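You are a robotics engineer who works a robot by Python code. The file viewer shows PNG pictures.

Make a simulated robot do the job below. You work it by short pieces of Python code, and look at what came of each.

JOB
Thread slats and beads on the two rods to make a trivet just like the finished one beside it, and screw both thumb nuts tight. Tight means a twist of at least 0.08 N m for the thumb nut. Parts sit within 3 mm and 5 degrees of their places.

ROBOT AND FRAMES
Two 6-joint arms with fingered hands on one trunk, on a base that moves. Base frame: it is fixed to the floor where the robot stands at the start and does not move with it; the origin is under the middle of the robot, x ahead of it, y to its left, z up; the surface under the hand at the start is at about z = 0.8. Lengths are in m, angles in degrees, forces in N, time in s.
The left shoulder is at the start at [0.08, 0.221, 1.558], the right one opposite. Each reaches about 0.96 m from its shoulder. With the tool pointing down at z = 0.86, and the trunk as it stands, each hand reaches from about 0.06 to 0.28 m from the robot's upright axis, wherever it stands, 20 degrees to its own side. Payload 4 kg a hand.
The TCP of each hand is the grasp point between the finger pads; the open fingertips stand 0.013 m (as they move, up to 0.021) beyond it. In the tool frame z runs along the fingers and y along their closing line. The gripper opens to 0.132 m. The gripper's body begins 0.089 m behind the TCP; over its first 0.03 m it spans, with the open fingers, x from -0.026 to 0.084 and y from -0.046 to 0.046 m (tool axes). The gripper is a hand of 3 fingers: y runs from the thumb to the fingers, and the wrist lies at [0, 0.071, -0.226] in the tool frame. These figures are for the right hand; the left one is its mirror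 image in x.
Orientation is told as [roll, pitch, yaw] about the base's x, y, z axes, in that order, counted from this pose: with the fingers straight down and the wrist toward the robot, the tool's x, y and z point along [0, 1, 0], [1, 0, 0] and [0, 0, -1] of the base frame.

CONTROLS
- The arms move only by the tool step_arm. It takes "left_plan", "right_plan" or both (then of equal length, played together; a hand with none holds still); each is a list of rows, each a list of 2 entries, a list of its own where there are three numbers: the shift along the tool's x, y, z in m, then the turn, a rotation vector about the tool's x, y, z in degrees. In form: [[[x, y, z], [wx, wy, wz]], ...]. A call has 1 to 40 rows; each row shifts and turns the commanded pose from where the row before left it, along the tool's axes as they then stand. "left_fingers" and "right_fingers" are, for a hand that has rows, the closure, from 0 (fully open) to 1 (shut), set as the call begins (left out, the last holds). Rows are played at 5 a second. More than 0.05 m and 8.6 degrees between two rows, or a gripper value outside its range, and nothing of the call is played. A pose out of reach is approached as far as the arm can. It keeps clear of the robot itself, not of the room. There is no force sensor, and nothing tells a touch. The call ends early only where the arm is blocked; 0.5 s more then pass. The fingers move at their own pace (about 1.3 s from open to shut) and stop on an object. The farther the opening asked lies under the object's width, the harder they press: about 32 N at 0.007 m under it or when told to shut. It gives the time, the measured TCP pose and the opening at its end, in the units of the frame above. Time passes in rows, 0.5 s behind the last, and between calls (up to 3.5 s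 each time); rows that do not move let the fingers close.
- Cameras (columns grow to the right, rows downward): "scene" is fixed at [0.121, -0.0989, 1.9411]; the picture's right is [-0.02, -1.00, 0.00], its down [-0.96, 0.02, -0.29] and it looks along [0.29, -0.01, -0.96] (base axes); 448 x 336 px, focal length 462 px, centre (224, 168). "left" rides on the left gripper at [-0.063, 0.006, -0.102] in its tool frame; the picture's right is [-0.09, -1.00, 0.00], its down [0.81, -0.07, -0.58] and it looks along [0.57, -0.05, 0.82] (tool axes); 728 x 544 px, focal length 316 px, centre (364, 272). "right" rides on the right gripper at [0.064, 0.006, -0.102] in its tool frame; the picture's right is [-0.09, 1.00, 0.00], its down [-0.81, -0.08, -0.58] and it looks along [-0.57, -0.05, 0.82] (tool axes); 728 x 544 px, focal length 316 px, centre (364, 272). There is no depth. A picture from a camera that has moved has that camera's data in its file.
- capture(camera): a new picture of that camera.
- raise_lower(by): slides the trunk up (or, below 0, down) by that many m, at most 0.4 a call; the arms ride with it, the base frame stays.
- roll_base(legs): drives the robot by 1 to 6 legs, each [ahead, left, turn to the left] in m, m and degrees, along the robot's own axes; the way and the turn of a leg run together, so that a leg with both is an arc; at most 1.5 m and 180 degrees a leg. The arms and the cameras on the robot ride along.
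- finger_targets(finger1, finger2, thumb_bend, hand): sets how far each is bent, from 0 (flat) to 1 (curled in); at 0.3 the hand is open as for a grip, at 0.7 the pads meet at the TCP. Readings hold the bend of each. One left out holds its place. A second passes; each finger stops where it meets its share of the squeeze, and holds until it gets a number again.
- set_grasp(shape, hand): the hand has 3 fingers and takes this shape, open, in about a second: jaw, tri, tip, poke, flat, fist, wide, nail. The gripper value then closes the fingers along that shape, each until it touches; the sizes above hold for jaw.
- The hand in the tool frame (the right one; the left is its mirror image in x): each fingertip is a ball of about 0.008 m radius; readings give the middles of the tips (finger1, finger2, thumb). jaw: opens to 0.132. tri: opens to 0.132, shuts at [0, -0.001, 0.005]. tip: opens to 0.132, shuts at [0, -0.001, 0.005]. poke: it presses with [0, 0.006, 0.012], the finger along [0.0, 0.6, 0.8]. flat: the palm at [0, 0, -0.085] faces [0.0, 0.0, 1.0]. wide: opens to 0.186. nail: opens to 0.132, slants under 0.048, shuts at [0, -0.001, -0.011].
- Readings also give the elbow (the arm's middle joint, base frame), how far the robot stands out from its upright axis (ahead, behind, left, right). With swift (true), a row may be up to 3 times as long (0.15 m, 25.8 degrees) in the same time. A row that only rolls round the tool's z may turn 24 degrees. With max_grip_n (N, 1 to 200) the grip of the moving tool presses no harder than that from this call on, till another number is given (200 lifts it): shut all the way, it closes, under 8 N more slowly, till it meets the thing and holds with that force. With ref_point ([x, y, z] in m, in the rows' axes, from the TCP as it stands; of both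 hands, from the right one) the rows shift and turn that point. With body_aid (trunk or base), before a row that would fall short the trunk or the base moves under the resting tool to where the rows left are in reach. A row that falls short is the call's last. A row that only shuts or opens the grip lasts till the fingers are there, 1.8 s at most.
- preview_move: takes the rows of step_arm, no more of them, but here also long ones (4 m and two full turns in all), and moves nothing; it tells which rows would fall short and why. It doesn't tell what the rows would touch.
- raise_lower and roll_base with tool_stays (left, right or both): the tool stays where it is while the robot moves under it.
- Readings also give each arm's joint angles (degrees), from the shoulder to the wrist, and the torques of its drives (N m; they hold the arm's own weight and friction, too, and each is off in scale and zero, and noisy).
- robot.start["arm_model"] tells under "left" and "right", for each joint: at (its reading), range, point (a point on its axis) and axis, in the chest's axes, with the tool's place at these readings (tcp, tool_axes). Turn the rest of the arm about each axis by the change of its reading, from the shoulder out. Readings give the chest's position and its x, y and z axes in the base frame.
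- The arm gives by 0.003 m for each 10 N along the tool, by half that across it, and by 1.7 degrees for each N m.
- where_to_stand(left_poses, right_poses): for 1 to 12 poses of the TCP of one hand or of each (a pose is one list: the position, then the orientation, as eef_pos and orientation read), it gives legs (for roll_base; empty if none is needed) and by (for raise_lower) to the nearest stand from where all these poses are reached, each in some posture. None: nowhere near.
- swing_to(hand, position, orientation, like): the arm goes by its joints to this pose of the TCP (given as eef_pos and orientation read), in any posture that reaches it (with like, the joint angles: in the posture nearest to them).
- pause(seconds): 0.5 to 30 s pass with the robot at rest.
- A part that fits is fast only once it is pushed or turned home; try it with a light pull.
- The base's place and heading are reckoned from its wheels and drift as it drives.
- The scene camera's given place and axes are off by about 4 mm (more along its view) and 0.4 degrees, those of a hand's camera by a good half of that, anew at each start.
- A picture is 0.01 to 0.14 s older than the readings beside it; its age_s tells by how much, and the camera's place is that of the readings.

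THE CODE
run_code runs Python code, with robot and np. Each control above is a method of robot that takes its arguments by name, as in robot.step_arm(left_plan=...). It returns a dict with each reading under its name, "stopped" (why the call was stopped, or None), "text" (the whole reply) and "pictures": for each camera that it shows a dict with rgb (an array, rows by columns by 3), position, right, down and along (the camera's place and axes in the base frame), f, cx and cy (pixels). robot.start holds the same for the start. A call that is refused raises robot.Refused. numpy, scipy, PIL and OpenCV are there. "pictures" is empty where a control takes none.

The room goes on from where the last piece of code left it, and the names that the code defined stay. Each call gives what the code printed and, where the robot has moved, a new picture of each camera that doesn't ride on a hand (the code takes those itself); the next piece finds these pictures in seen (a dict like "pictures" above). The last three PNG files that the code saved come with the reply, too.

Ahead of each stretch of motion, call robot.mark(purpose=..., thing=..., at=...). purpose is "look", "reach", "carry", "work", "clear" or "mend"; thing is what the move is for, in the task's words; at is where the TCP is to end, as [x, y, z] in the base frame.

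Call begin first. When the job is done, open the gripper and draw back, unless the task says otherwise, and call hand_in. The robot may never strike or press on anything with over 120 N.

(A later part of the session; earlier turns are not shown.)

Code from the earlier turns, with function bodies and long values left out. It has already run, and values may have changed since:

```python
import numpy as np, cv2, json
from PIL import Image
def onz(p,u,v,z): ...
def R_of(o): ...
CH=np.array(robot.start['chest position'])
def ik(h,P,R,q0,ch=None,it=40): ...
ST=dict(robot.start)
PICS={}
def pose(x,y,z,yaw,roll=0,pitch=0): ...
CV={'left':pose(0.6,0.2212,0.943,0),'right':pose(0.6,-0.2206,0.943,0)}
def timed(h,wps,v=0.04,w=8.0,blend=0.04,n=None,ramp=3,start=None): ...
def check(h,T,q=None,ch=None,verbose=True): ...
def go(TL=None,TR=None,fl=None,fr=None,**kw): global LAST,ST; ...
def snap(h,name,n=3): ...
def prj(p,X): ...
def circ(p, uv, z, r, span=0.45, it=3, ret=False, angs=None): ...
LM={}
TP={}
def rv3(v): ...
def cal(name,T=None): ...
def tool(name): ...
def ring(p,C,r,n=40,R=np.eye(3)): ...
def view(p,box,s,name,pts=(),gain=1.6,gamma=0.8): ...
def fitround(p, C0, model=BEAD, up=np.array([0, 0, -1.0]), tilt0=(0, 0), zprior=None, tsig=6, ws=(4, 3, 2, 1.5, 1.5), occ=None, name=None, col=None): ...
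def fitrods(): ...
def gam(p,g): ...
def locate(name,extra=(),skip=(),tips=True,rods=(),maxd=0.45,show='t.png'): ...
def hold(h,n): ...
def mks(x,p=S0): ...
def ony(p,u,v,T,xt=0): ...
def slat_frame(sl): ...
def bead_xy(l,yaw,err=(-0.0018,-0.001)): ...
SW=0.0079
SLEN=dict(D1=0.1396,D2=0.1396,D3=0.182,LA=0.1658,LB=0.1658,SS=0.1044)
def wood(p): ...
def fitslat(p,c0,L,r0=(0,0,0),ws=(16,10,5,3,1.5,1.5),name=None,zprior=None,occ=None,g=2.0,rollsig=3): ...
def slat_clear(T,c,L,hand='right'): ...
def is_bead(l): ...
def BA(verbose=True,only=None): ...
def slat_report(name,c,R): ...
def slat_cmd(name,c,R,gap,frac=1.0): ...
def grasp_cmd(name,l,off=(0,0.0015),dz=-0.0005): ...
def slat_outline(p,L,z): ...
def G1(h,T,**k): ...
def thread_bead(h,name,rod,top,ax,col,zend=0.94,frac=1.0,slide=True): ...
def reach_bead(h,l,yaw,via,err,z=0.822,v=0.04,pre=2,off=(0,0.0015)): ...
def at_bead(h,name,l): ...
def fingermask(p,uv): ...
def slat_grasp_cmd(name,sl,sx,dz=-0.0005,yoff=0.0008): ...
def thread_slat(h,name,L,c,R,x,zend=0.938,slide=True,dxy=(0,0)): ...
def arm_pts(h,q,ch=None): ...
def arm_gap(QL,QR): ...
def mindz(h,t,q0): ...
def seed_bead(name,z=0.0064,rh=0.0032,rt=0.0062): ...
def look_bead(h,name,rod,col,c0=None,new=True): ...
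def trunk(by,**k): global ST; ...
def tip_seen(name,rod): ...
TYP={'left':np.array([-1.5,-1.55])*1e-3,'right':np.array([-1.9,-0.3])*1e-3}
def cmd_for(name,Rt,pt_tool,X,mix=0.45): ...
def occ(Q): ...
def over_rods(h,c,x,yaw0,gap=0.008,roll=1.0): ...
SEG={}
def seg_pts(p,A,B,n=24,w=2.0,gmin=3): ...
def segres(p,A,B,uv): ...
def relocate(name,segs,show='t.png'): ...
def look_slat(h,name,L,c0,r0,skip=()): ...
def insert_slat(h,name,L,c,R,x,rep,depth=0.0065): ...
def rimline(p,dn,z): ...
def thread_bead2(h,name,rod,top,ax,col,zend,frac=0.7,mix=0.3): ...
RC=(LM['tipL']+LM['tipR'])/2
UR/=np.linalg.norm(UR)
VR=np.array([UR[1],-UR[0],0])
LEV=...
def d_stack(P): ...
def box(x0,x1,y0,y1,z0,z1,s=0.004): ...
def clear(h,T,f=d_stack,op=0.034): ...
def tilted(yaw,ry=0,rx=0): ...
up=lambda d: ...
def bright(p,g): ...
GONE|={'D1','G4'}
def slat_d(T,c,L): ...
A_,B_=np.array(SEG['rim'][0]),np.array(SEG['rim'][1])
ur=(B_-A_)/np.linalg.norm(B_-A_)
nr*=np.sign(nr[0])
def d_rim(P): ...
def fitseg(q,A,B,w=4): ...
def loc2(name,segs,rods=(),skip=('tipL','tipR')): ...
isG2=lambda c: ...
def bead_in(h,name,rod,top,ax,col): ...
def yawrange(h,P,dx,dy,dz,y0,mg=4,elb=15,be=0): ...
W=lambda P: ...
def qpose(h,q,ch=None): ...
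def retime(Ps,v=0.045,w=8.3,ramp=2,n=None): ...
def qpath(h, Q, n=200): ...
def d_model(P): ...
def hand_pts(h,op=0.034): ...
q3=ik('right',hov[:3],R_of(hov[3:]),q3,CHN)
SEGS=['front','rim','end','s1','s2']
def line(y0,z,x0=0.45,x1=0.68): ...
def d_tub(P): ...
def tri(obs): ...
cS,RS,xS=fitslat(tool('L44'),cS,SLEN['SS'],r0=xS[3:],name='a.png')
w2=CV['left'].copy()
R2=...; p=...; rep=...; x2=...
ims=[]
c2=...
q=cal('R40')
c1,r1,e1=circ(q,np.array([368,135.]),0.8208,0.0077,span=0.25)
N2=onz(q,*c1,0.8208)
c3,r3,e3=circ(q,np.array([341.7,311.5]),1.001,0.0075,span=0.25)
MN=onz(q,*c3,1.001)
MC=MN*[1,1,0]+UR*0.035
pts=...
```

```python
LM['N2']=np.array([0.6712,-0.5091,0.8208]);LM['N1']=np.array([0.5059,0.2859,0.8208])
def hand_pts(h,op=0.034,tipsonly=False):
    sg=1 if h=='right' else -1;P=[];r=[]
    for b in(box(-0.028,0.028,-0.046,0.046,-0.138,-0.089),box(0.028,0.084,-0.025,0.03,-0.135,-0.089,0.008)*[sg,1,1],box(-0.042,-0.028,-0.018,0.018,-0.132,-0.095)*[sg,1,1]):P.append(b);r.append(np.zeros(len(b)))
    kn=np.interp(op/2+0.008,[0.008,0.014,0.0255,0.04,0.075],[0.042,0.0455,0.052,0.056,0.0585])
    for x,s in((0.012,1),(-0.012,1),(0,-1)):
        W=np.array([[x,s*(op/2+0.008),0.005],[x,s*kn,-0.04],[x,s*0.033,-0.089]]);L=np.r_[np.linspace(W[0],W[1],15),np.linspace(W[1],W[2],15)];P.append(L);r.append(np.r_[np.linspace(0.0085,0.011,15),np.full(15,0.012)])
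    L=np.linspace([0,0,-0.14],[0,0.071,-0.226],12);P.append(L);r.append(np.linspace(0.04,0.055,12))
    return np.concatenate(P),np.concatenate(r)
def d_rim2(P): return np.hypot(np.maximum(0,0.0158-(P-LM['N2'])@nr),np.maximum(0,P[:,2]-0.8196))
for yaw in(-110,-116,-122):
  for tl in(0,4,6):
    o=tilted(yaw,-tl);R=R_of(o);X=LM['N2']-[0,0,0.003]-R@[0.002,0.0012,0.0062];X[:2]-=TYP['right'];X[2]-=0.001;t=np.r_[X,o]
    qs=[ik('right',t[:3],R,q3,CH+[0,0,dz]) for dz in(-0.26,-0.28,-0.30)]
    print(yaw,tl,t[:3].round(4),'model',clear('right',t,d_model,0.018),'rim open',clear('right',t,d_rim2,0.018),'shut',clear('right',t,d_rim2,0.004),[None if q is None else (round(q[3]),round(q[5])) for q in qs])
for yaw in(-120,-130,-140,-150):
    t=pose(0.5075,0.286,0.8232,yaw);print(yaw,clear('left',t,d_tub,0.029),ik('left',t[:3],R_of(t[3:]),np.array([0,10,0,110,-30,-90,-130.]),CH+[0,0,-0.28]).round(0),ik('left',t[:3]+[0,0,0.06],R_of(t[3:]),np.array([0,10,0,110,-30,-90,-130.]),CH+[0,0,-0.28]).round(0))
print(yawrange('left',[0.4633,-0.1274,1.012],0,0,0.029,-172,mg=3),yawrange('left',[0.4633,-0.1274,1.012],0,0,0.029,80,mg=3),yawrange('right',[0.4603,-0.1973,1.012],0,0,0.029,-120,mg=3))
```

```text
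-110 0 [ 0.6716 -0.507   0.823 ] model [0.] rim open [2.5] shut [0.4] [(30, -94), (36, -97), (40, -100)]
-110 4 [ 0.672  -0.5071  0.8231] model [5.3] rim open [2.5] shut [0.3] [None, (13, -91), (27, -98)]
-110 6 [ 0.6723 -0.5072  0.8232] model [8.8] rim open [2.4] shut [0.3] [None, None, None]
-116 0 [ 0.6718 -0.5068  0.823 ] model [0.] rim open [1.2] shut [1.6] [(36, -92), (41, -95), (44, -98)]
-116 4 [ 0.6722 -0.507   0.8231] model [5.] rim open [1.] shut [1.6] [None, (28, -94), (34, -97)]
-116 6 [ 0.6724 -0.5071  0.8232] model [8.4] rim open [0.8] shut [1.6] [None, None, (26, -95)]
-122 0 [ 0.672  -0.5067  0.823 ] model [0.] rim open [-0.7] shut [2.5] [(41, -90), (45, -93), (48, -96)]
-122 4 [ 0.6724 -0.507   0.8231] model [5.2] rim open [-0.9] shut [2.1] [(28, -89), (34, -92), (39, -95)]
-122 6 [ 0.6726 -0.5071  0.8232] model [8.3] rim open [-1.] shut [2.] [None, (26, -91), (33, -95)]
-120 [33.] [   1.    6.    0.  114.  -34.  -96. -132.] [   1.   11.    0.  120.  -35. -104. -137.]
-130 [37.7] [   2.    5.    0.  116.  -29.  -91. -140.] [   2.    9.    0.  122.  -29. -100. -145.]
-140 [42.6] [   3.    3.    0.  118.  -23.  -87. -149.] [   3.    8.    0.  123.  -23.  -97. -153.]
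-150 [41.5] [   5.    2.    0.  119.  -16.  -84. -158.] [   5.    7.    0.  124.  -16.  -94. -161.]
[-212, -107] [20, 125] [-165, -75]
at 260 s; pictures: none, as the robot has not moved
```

```python
oR=tilted(-116,-4.5);X=LM['N2']-[0,0,0.003]-R_of(oR)@[0.0025,0.0012,0.0062];X[:2]-=[-0.0019,-0.0018];gR=np.r_[X[:2],0.8228,oR];hR=gR.copy();hR[2]=1.045
X=LM['N1']-R_of([0,0,-125])@[0,0.0018,0];gL=pose(X[0]+0.0013,X[1]+0.0002,0.8225,-125);hL=gL.copy();hL[2]=1.045
c=CV['left'].copy();w1=c.copy();w1[2]=1.05
TL=np.r_[hold('left',3),timed('left',[w1,hL],v=0.04,blend=0.025)]
TR=np.r_[hold('right',len(TL)-7),timed('right',[hR],v=0.003,w=2,n=7)]
QL=check('left',TL);QR=check('right',TR);print(clear('left',TL,op=0.029))
path=[np.r_[hR[:2],z,oR] for z in np.linspace(1.045,0.823,23)];print(clear('right',path,d_model,0.018))
robot.mark(purpose='reach',thing='thumb nuts',at=gL[:3].round(3).tolist())
go(TL,TR,fl=0.78,fr=0.86)
p=snap('right','R41',4);q=cal('R41');c1,r1,e1=circ(q,prj(q,LM['N2']),0.8208,0.0077,span=0.25);print('N2',onz(q,*c1,0.8208),r1,e1)
uv=prj(q,MN);c3,r3,e3=circ(q,uv,1.001,0.0075,span=0.25);print('model nut',onz(q,*c3,1.001),MN,r3,e3)
view(p,(0,0,728,544),1,'a.png',gain=1.3)
```

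```text
left 19 rows; min margin 10.2 at 12 [ -23.   11.    0.  121.  -33. -105. -140.] end [   2.   11.    0.  120.  -32. -102. -142.]
right 19 rows; min margin 10.0 at 0 [  31.   54.    0.   46.   41. -105.   88.] end [  31.   56.    0.   41.   41. -103.   94.]
[  3.3   3.3   3.3   8.9  21.5  47.   44.1  46.7  66.3  92.5 123.1 153.3 186.1 219.  252.5 284.7 312.  330.6 340. ]
[53.1 47.7 43.6 41.1 36.5 33.8 28.4 23.6 21.6 21.5 18.2 16.7 16.3 16.3 14.6 13.5 13.4 13.5  8.2  7.8  8.2  5.3  5.3]
left cmd [   0.5082    0.2876    1.045     0.        0.     -125.    ] err mm [-1.6 -0.3  0. ] deg [-0.1 -0.  -0.1] w 0.0279 q [1.6, 9.6, 0.0, 121.9, -31.8, -102.7, -141.7]
right cmd [   0.6718   -0.5053    1.045    -4.5       0.     -116.    ] err mm [-1.8 -3.   3.5] deg [-0.1 -0.   0. ] w 0.0189 q [32.0, 55.2, 0.0, 44.7, 40.8, -104.5, 94.5]
t 265.3 chest [0.0046, -0.0007, 1.4377] stopped None
N2 [ 0.6704 -0.5098  0.8208] 0.007629468664491636 0.1805915059385284
model nut [ 0.6182 -0.4646  1.001 ] [ 0.6197 -0.4642  1.001 ] 0.007334051550144776 0.1193306847188094
at 265 s; pictures: scene, a.png
```

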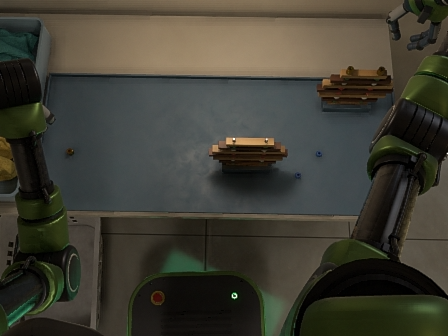

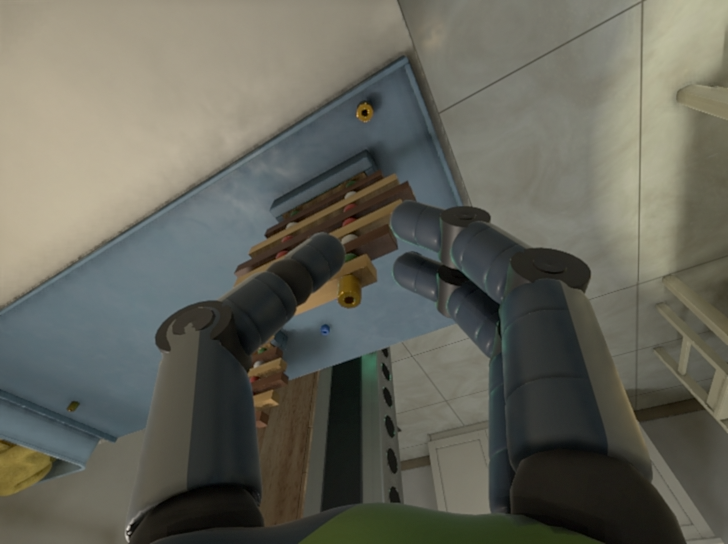

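```python
for h,g in(('right',gR),('left',gL)):
    ch=CH+[0,0,-0.29];q=ik(h,g[:3],R_of(g[3:]),np.array(ST[h+'_joint angles']),ch);A=arm_pts(h,q,ch)
    print(h,q.round(0),'elbow',A[0].round(3),'wrist',A[11].round(3),'to model',d_model(A[:12]).min().round(3),'to work',d_stack(A[:12]).min().round(3),'tub',d_tub(A[:12]).min().round(3))
print(ST['left_elbow'] if 'left_elbow' in ST else [k for k in ST])
```

```text
right [ 32.  58.   0.  30.  40. -95.  87.] elbow [ 0.367 -0.398  1.099] wrist [ 0.657 -0.577  1.048] to model 0.087 to work 0.232 tub 0.81
left [   1.    6.    0.  116.  -31.  -95. -137.] elbow [0.158 0.223 0.899] wrist [0.468 0.23  1.048] to model 0.603 to work 0.323 tub 0.169
[0.1799, 0.2231, 1.0752]
at 265 s; pictures: none, as the robot has not moved
```

```python
trunk(-0.17)
p=snap('right','R42',6);q=cal('R42');c1,r1,e1=circ(q,prj(q,LM['N2']),0.8208,0.0076,span=0.25);N2=onz(q,*c1,0.8208);print('N2',N2,r1,e1,'TCP',q['T'][0])
view(p,(0,0,728,544),2,'a.png',gain=1.5)
p=snap('left','L47',4);q=cal('L47');c1,r1,e1=circ(q,prj(q,LM['N1']),0.8208,0.0076,span=0.25);N1=onz(q,*c1,0.8208);print('N1',N1,r1,e1,'TCP',q['T'][0])
view(p,(0,0,728,544),1,'b.png',gain=1.5)
```

```text
left cmd [   0.5082    0.2876    0.875     0.        0.     -125.    ] err mm [-1.9 -0.5  0.5] deg [-0.1 -0.1  0.1] w 0.0279 q [1.4, 9.6, 0.0, 121.7, -32.0, -102.5, -141.5]
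right cmd [   0.6718   -0.5053    0.875    -4.5       0.     -116.    ] err mm [-2.9 -2.5  2.6] deg [-0.3 -0.1  0. ] w 0.0189 q [32.0, 55.3, 0.0, 44.1, 40.7, -104.2, 94.3]
t 268.1 chest [0.0032, -0.0019, 1.2691] stopped None
N2 [ 0.6695 -0.5087  0.8208] 0.0075431417409814105 0.08791457875403962 TCP [ 0.6684 -0.5072  0.878 ]
N1 [0.5061 0.286  0.8208] 0.007549022953657088 0.11681403564017899 TCP [0.5064 0.2873 0.8762]
at 268 s; pictures: scene, a.png, b.png
```

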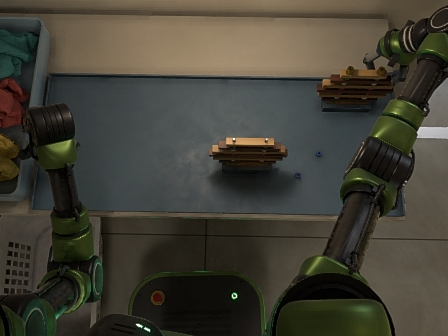

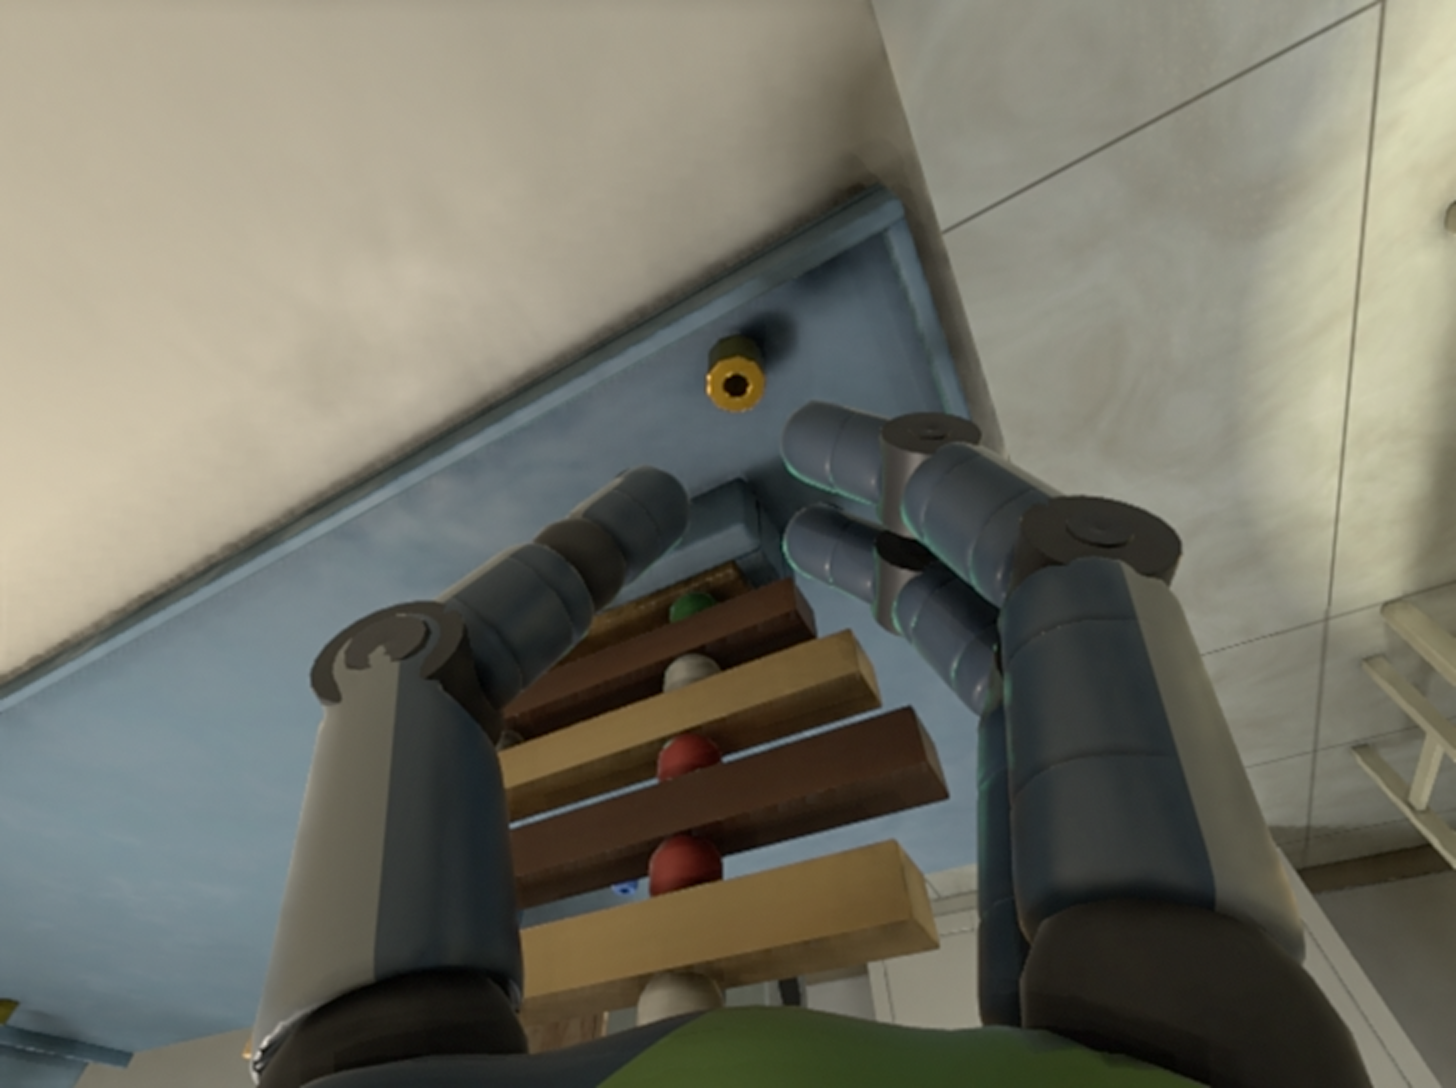

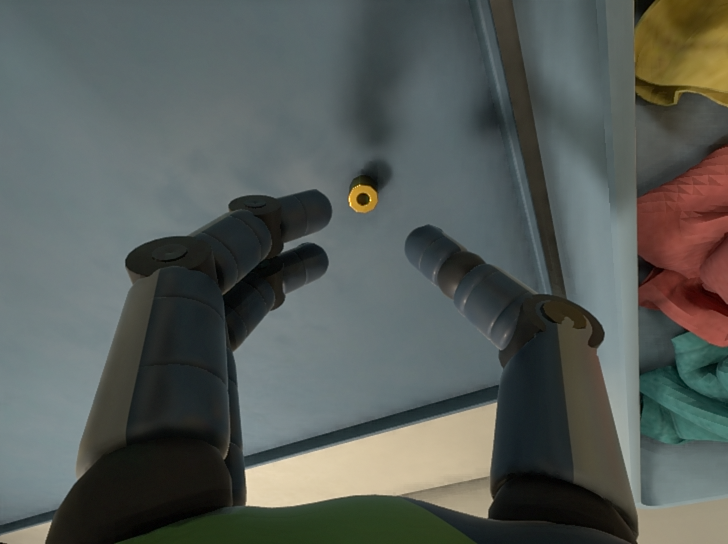

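```python
T=cal('R42')['T'];X=N2-[0,0,0.003]-T[1]@[0.0022,0.0012,0.0062];gR=CV['right'].copy();gR[:2]+=X[:2]-T[0][:2];gR[2]=0.8228;print(gR-CV['right'])
T=cal('L47')['T'];X=N1-T[1]@[0,0.0018,0.0];gL=CV['left'].copy();gL[:2]+=X[:2]-T[0][:2];gL[2]=0.8225;print(gL-CV['left'])
up=lambda g,d:g+[0,0,d,0,0,0]
TR=np.r_[timed('right',[up(gR,0.025),up(gR,0.003)],v=0.014,blend=0.01,ramp=2),[gR]];TL=np.r_[timed('left',[up(gL,0.025),up(gL,0.003)],v=0.014,blend=0.01,ramp=2,n=len(TR)-1),[gL]]
check('right',TR);check('left',TL)
go(TL,TR)
NUT=dict(hole=0.00345,rings=[(0.0075,0),(0.0076,0.001),(0.0076,0.015),(0.0075,0.016)],h=0.016)
ims=[]
for h,n_,l in(('right','R43','N2'),('left','L48','N1')):
    p=snap(h,n_,6);q=cal(n_);T=q['T'];c1,r1,e1=circ(q,prj(q,N2 if l=='N2' else N1),0.8208,0.0075,span=0.25);c2,r2,e2=circ(q,c1,0.8208,0.0034,span=0.3);X=onz(q,*c2,0.8208)
    print(n_,'nut top in tool',(T[1].T@(X-T[0])*1e3).round(2),'TCP',T[0].round(4),round(r1*2e3,2),round(r2*2e3,2))
    ims.append(view(p,(300,170,440,310),5,None,[ring(q,X,0.0075)],gain=2.0))
Image.fromarray(np.hstack(ims)).save('a.png');view(PICS['R43'],(0,0,728,544),1,'b.png',gain=1.6)
```

```text
[ 0.0001  0.0004 -0.0522  0.      0.      0.    ]
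[ 0.0007  0.0001 -0.0525  0.      0.      0.    ]
right 7 rows; min margin 13.3 at 0 [  31.   57.    0.   39.   40. -102.   93.] end [ 31.  58.   0.  28.  40. -94.  87.]
left 7 rows; min margin 13.7 at 0 [   2.   10.    0.  120.  -32. -101. -141.] end [   2.    6.    0.  115.  -31.  -94. -137.]
left cmd [   0.509     0.2877    0.8225    0.        0.     -125.    ] err mm [-2.7 -0.9  0.5] deg [-0.1 -0.1  0.1] w 0.0279 q [1.4, 5.4, 0.0, 116.9, -31.3, -94.8, -136.7]
right cmd [   0.6719   -0.5049    0.8228   -4.5       0.     -116.    ] err mm [-2.2 -3.1  3.1] deg [-0.1 -0.   0. ] w 0.0189 q [32.0, 56.0, 0.0, 33.9, 39.5, -97.0, 88.0]
t 270.1 chest [0.0034, -0.0019, 1.2691] stopped None
R43 nut top in tool [0.48 0.41 4.98] TCP [ 0.6695 -0.5086  0.8258] 15.23 6.92
L48 nut top in tool [-0.35  1.56  1.87] TCP [0.5068 0.287  0.8227] 15.0 6.95
at 270 s; pictures: scene, a.png, b.png
```

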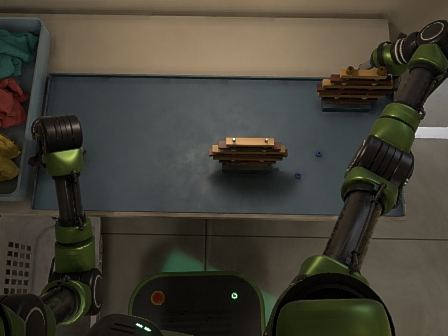

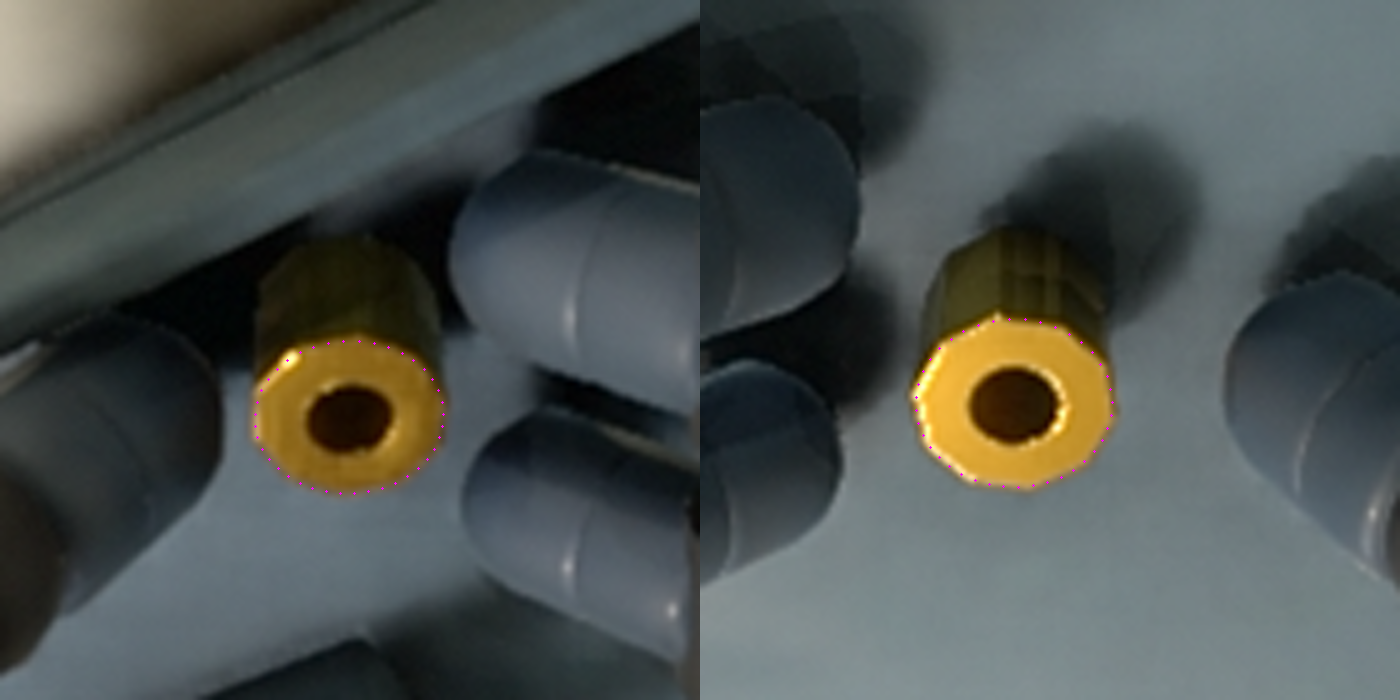

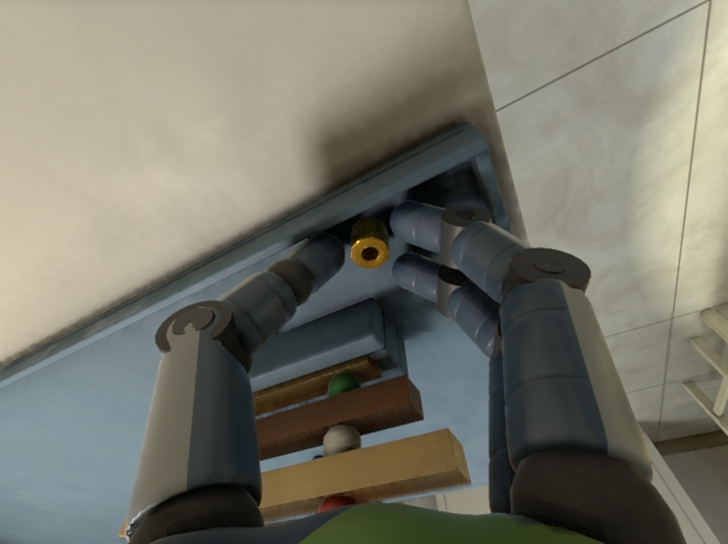

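```python
cR=CV['right'].copy();cR[:3]+=R_of(cR[3:])@[-0.0008,-0.0002,0];cR[2]-=0.0011
cL=CV['left'].copy();cL[2]+=0.0003
go(np.repeat(cL[None],7,0),np.repeat(cR[None],7,0),fl=1.0,fr=1.0,max_grip_n=7)
print(ST['left_fingertips'],ST['right_fingertips'])
isY=lambda c:(c[...,0]>1.35*c[...,2])&(c[...,1]>1.2*c[...,2])
def fitnut(name,c0,t0=(0,0),f='c.png',g=1.5,**k): return fitround(gam(bright(tool(name),g),1.5),np.array(c0),model=NUT,col=isY,tilt0=t0,name=f,ws=(3,3,2,1.5,1.5),**k)
ims=[]
for h,n_,c0,t0,f in(('right','R44',(0.001,0.001,0.0035),(0,3),'b.png'),('left','L49',(0,0.0018,0.002),(0,0),'c.png')):
    p=snap(h,n_,6);ims.append(view(p,(300,170,440,310),5,None,gain=2.0));fitnut(n_,seed_bead(n_,z=c0[2],rh=0.0034),t0,f)
Image.fromarray(np.hstack(ims)).save('a.png')
```

```text
left cmd [   0.509     0.2877    0.8228    0.        0.     -125.    ] err mm [-2.9 -0.6  0.2] deg [-0.1  0.1  0.1] w 0.0039 q [1.5, 5.5, 0.0, 116.8, -31.2, -94.8, -136.7]
right cmd [   0.6713   -0.5044    0.8218   -4.5       0.     -116.    ] err mm [-0.6 -2.6  3.3] deg [-0.3 -0.1  0.1] w 0.006 q [31.9, 55.7, 0.0, 34.3, 39.5, -97.0, 88.1]
t 272.1 chest [0.003, -0.0019, 1.2691] stopped None
[[-0.0119, 0.01, 0.005], [0.0119, 0.0124, 0.0055], [0.0008, -0.0112, 0.0042]] [[0.0107, 0.0121, 0.0062], [-0.0122, 0.0052, 0.0038], [0.0003, -0.0136, 0.004]]
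top [2.75 1.79 1.25] tilt [ 2.  -0.3] bottom [ 2.67  1.23 17.24] med 0.6 n 171
top [0.2  4.27 1.36] tilt [ 3.  -1.4] bottom [-0.18  3.42 17.34] med 0.76 n 165
at 272 s; pictures: scene, b.png, c.png, a.png
```

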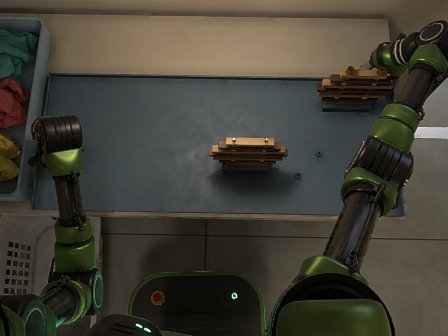

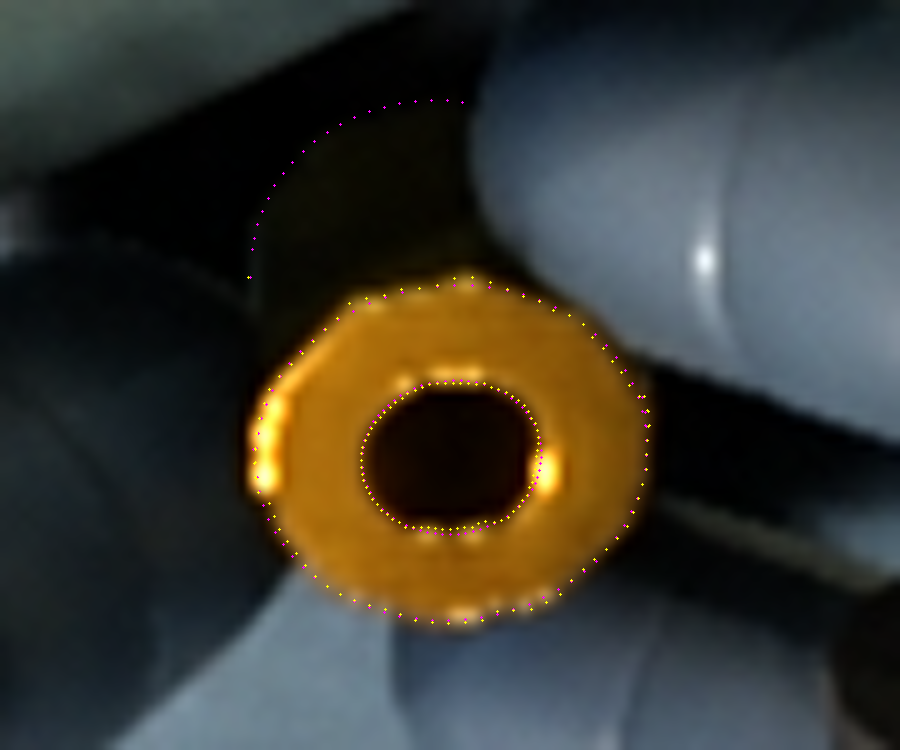

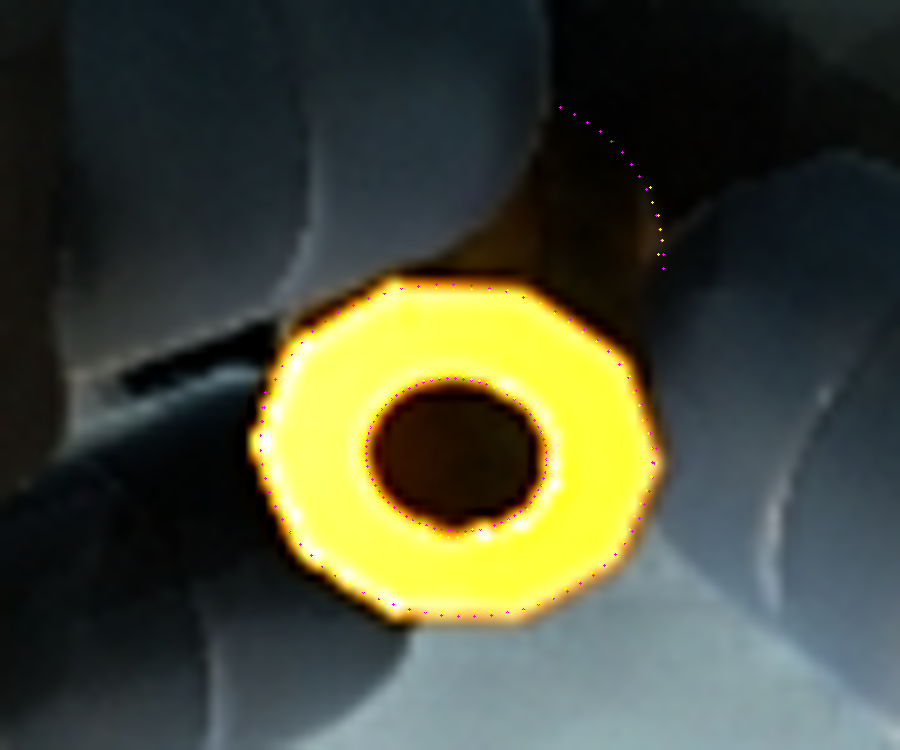

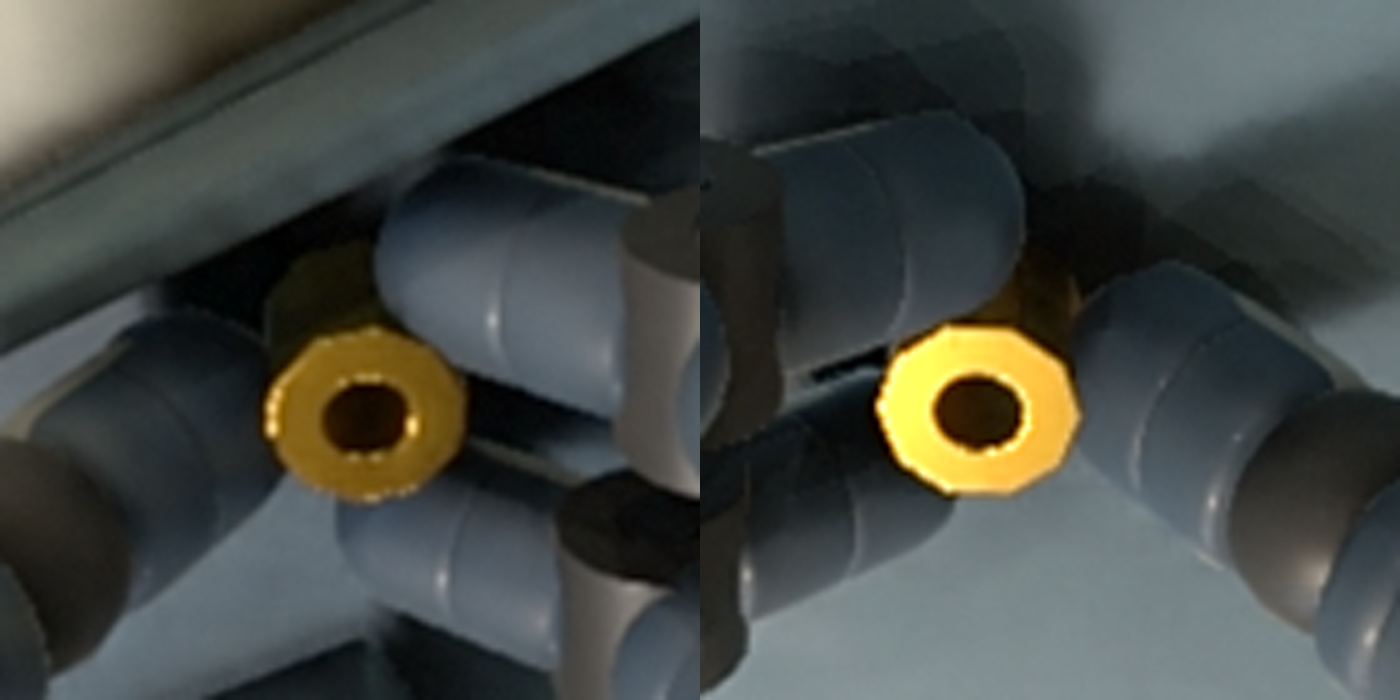

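```python
robot.mark(purpose='carry',thing='thumb nuts',at=[0.465,-0.125,1.02])
trunk(0.316)
for h,n_,c0,t0,f in(('right','R45',(0.00275,0.0018,0.0013),(2,0),'b.png'),('left','L50',(0.0002,0.0043,0.0014),(2,0),'c.png')):
    p=snap(h,n_,6);fitnut(n_,c0,t0,f,g=1.2)
view(PICS['R45'],(0,0,728,544),1,'a.png',gain=1.4)
```

```text
left cmd [   0.509     0.2877    1.1388    0.        0.     -125.    ] err mm [-2.7  0.  -0.5] deg [-0.1  0.1  0.1] w 0.0039 q [1.5, 5.5, 0.0, 117.1, -31.2, -95.1, -137.0]
right cmd [   0.6713   -0.5044    1.1378   -4.5       0.     -116.    ] err mm [-2.4 -2.2  0.8] deg [-0.1 -0.   0. ] w 0.0054 q [32.0, 55.3, 0.0, 35.3, 39.6, -97.6, 88.5]
t 276.4 chest [0.0051, -0.0021, 1.5829] stopped None
top [2.96 1.59 0.44] tilt [1.3 4.3] bottom [ 4.16  1.24 16.39] med 0.8 n 168
top [0.45 4.08 1.42] tilt [ 2.2 -1.5] bottom [ 0.04  3.47 17.4 ] med 0.76 n 165
at 276 s; pictures: scene, b.png, c.png, a.png
```

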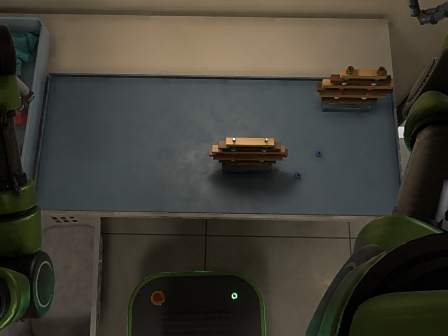

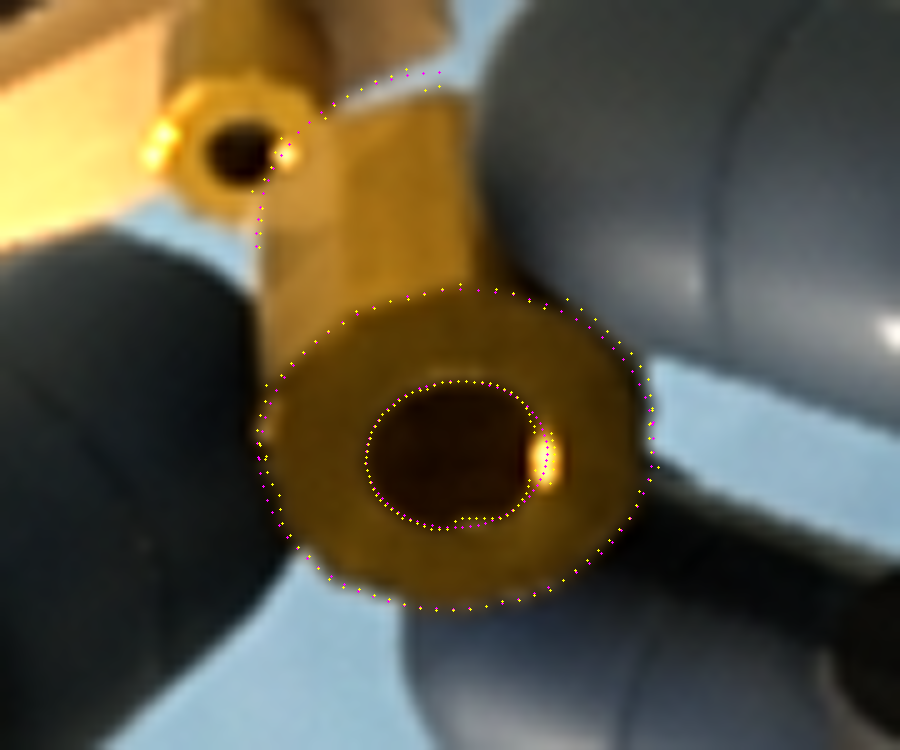

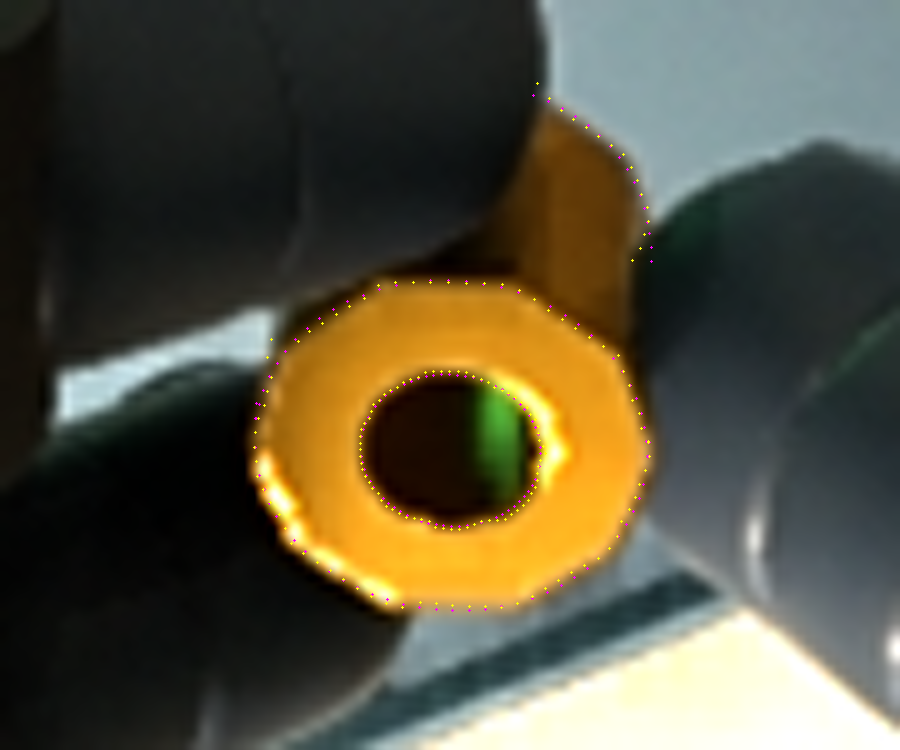

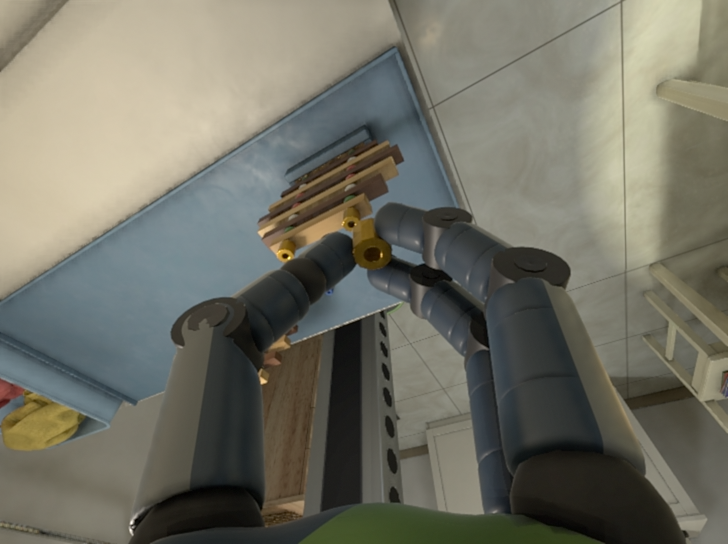

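```python
GONE|={'N1','N2'};CHN=np.array(ST['chest position']);DZ=CHN[2]-CH[2]
oL=tilted(-114,1.0,-1.5);Rt=R_of(oL);print(oL,Rt@rv3(np.radians([2.2,-1.5,0]))@[0,0,1])
X=LM['tipL']+[0,0,0.016]+Rt@[0,0.006,0]-Rt@[0.0,0.0035,0.0174];X[:2]-=[-0.002,-0.0003];w=np.r_[X,oL];print(w)
TL=timed('left',[np.r_[X[0],X[1]+0.03,1.06,oL],w],v=0.04,blend=0.03)
TR=timed('right',[pose(0.58,-0.43,1.11,-112,-2),pose(0.525,-0.375,1.07,-110)],v=0.025,blend=0.05,n=len(TL))
QL=check('left',TL);QR=check('right',TR);print(arm_gap(QL,QR));print(clear('right',TR,d_model,0.005).min(),clear('left',TL,op=0.005))
S=[np.r_[X[:2],1.005,tilted(y)] for y in range(-114,-210,-8)];QS=check('left',S,QL[-1]);print(arm_gap(QS,QR[-1:]))
```

```text
[   1.0002   -1.4999 -114.0131] [-0.003   0.0147 -0.9999]
[   0.4642   -0.1288    1.0292    1.0002   -1.4999 -114.0131]
left 14 rows; min margin 1.9 at 10 [ -45.   19.    0.   85.  -40. -113.  -83.] end [ -49.   25.    0.   71.  -37. -109.  -73.]
right 14 rows; min margin 6.1 at 8 [  29.   26.    0.   81.   42. -109.   96.] end [  27.   15.    0.   92.   42. -108.   96.]
[0.618 0.593 0.557 0.515 0.473 0.433 0.395 0.36  0.324 0.288 0.251 0.221 0.203 0.196]
89.6 [380.3 360.2 330.3 295.1 260.4 226.  191.  156.2 122.8  92.8  65.2  43.7  30.   20.8]
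left 12 rows; min margin 8.6 at 0 [ -49.   27.    0.   64.  -37. -106.  -71.] end [ -45.   11.    0.   87.  -17.  -61. -154.]
[0.193 0.193 0.194 0.197 0.2   0.205 0.212 0.219 0.227 0.236 0.245 0.254]
at 276 s; pictures: none, as the robot has not moved
```

```python
TL=timed('left',[np.r_[X[0]+0.002,X[1]+0.045,1.052,tilted(-121,1,-1.5)],w],v=0.04,blend=0.04)
TR=timed('right',[pose(0.58,-0.43,1.105,-114,-2),pose(0.525,-0.375,1.065,-112)],v=0.025,blend=0.05,n=len(TL))
QL=check('left',TL);QR=check('right',TR);print(clear('left',TL,op=0.005))
go(TL,TR)
p=snap('left','L51',6);view(p,(0,0,728,544),2,'a.png',gain=1.3)
p=snap('right','R46',4);view(p,(0,0,728,544),1,'b.png',gain=1.3)
```

```text
left 14 rows; min margin 6.0 at 13 [ -49.   25.    0.   71.  -37. -109.  -73.] end [ -49.   25.    0.   71.  -37. -109.  -73.]
right 14 rows; min margin 7.7 at 8 [  29.   26.    0.   81.   42. -107.   97.] end [  27.   15.    0.   91.   42. -106.   97.]
[380.3 360.2 330.3 295.2 260.3 225.4 190.4 155.2 120.6  88.6  59.1  36.4  26.8  20.8]
left cmd [   0.4642   -0.1288    1.0292    1.0002   -1.4999 -114.0131] err mm [-1.8 -0.2  0.5] deg [0.2 0.1 0.1] w 0.0025 q [-49.2, 24.9, 0.0, 71.5, -37.3, -109.9, -73.1]
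right cmd [   0.525   -0.375    1.065    0.       0.    -112.   ] err mm [-0.9 -3.4  1.2] deg [0.2 0.1 0. ] w 0.0054 q [28.1, 14.7, 0.0, 92.5, 42.1, -107.1, 96.9]
t 279.8 chest [0.0027, -0.0022, 1.5823] stopped None
at 280 s; pictures: scene, a.png, b.png
```

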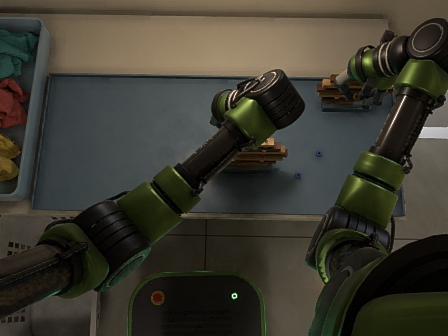

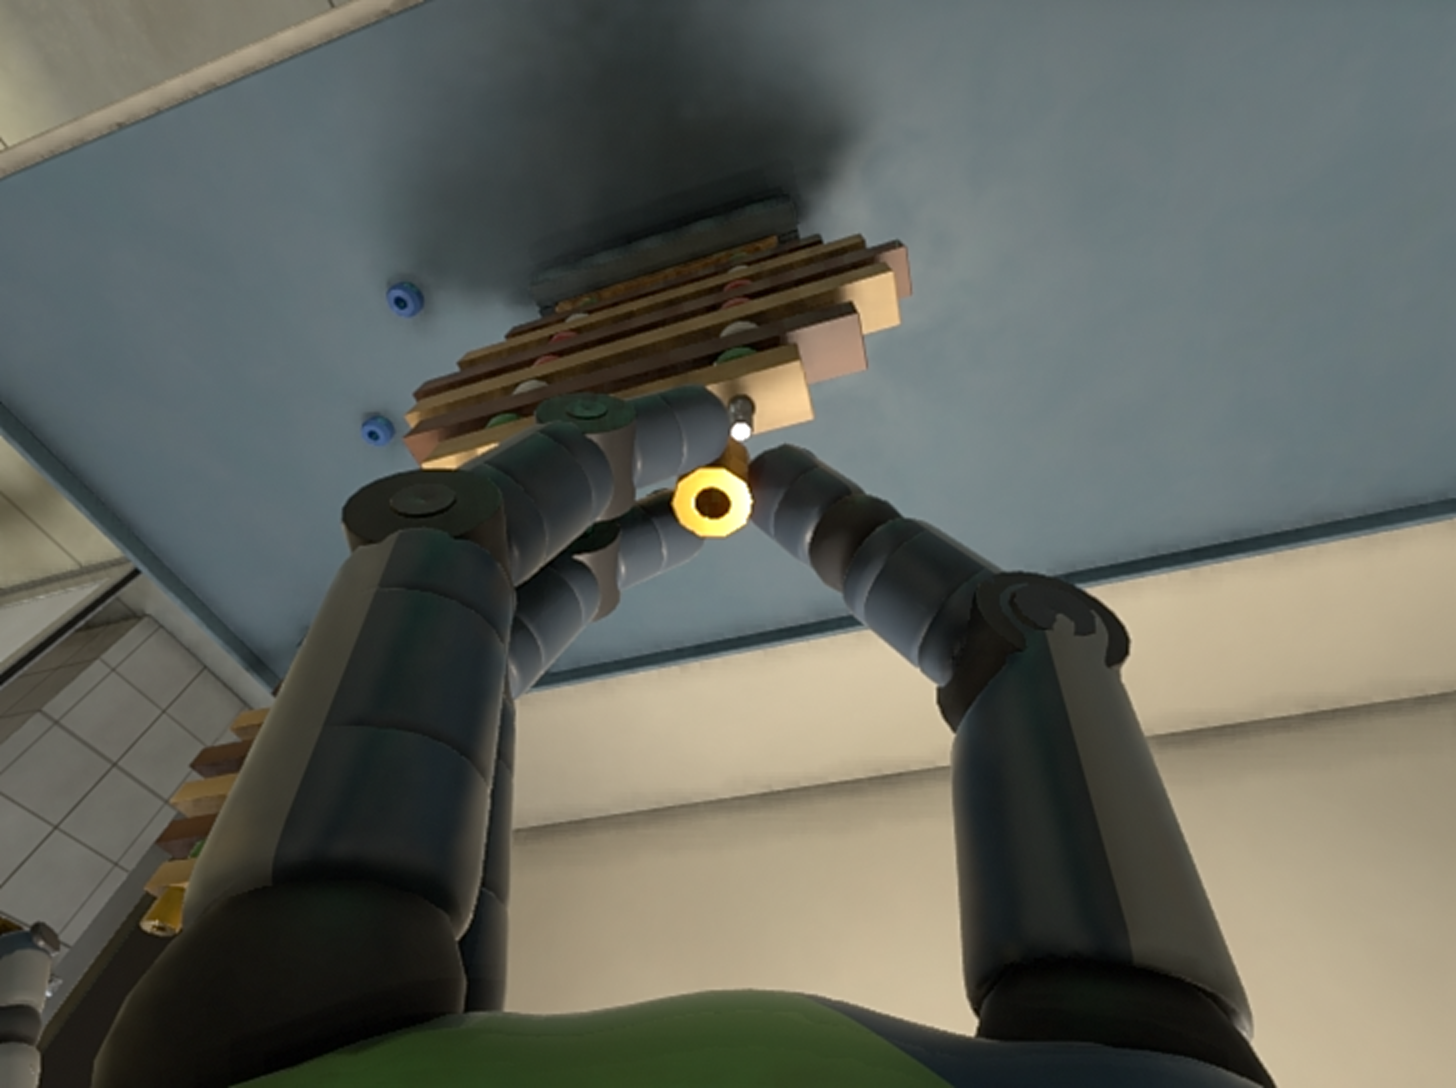

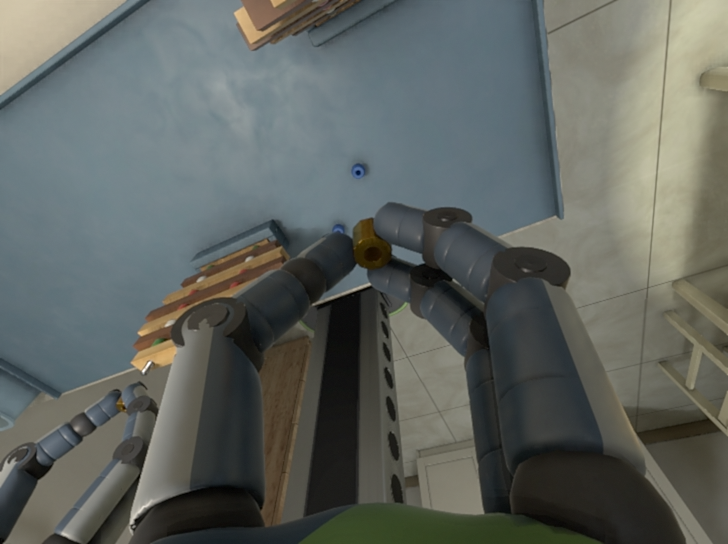

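```python
T=locate('L51',extra=('tipL',),skip=('tipR',),show='t.png')
for k in range(2):T=relocate('L51',['front','rim','end'],show=None)
dd,ok=tip_seen('L51','tipL');q=cal('L51')
eL=RC+UR*0.0522;eL[2]=0.985;eD=RC+UR*0.0698;eD[2]=0.96
def fitseg2(q,A,B):
    for k in range(3):
        E=seg_pts(q,A,B);P=np.array([onz(q,*e,A[2]) for e in E]);u=(B-A)/np.linalg.norm(B-A);n=np.array([u[1],-u[0],0]);d=np.median((P-A)@n);A=A+n*d;B=B+n*d
        print(len(E),round(d*1e3,2),end='; ')
    print();return A,B,E
S={}
S['te']=fitseg2(q,eL-VR*0.0055,eL+VR*0.0055);S['tf']=fitseg2(q,eL+VR*SW-UR*0.002,eL+VR*SW-UR*0.014);S['tn']=fitseg2(q,eL-VR*SW-UR*0.002,eL-VR*SW-UR*0.018)
S['ue']=fitseg2(q,eD-VR*0.0055,eD+VR*0.0055);S['uf']=fitseg2(q,eD+VR*SW-UR*0.002,eD+VR*SW-UR*0.012)
for k in S:SEG[k]=S[k][:2]
view(PICS['L51'],(330,110,470,280),7,'a.png',[np.concatenate([s[2] for s in S.values()]),ring(q,LM['tipL'],0.00195)],gain=1.2)
top,ax,tl=fitnut('L51',(0.0004,0.0041,0.0014),(2,-1),'b.png',g=1.0)
bb=top+ax*0.016;print('bottom - tip',(T[0]+T[1]@bb-LM['tipL'])*1e3,'axis',T[1]@ax)
```

```text
L51 ['B1', 'B2', 'tipL'] max res 0.4 d [ 0.5  0.1  0.1 -0.5 -0.9  0.7] sd [0.23 0.15 0.4 ] true-cmd [-1.45  0.34  0.49] [0.19 0.15 0.18]
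L51 relocated {'front': (6, -0.09), 'rim': (14, 0.05), 'end': (20, -0.22)} sd [0.18 0.14 0.24] true-cmd [-1.54  0.32  0.61] [0.19 0.11 0.15]
L51 relocated {'front': (6, -0.09), 'rim': (14, 0.08), 'end': (21, -0.22)} sd [0.18 0.14 0.24] true-cmd [-1.55  0.33  0.63] [0.19 0.11 0.15]
tip pred [370.6074 215.8868] seen [370.4891 215.9267] 0.00213 0.05 [ 0.0023 -0.0587]
24 0.49; 24 0.01; 24 0.0; 
24 1.33; 24 0.11; 24 0.0; 
21 0.95; 21 0.03; 21 -0.0; 
24 0.52; 15 0.75; 16 -0.02; 
24 0.28; 24 0.01; 24 -0.0; 
top [0.12 4.04 1.87] tilt [1.6 0.8] bottom [ 0.33  3.59 17.86] med 0.89 n 164
bottom - tip [-1.7419 -5.0256 16.325 ] axis [ 0.0272 -0.0077 -0.9996]
at 280 s; pictures: t.png, a.png, b.png
```

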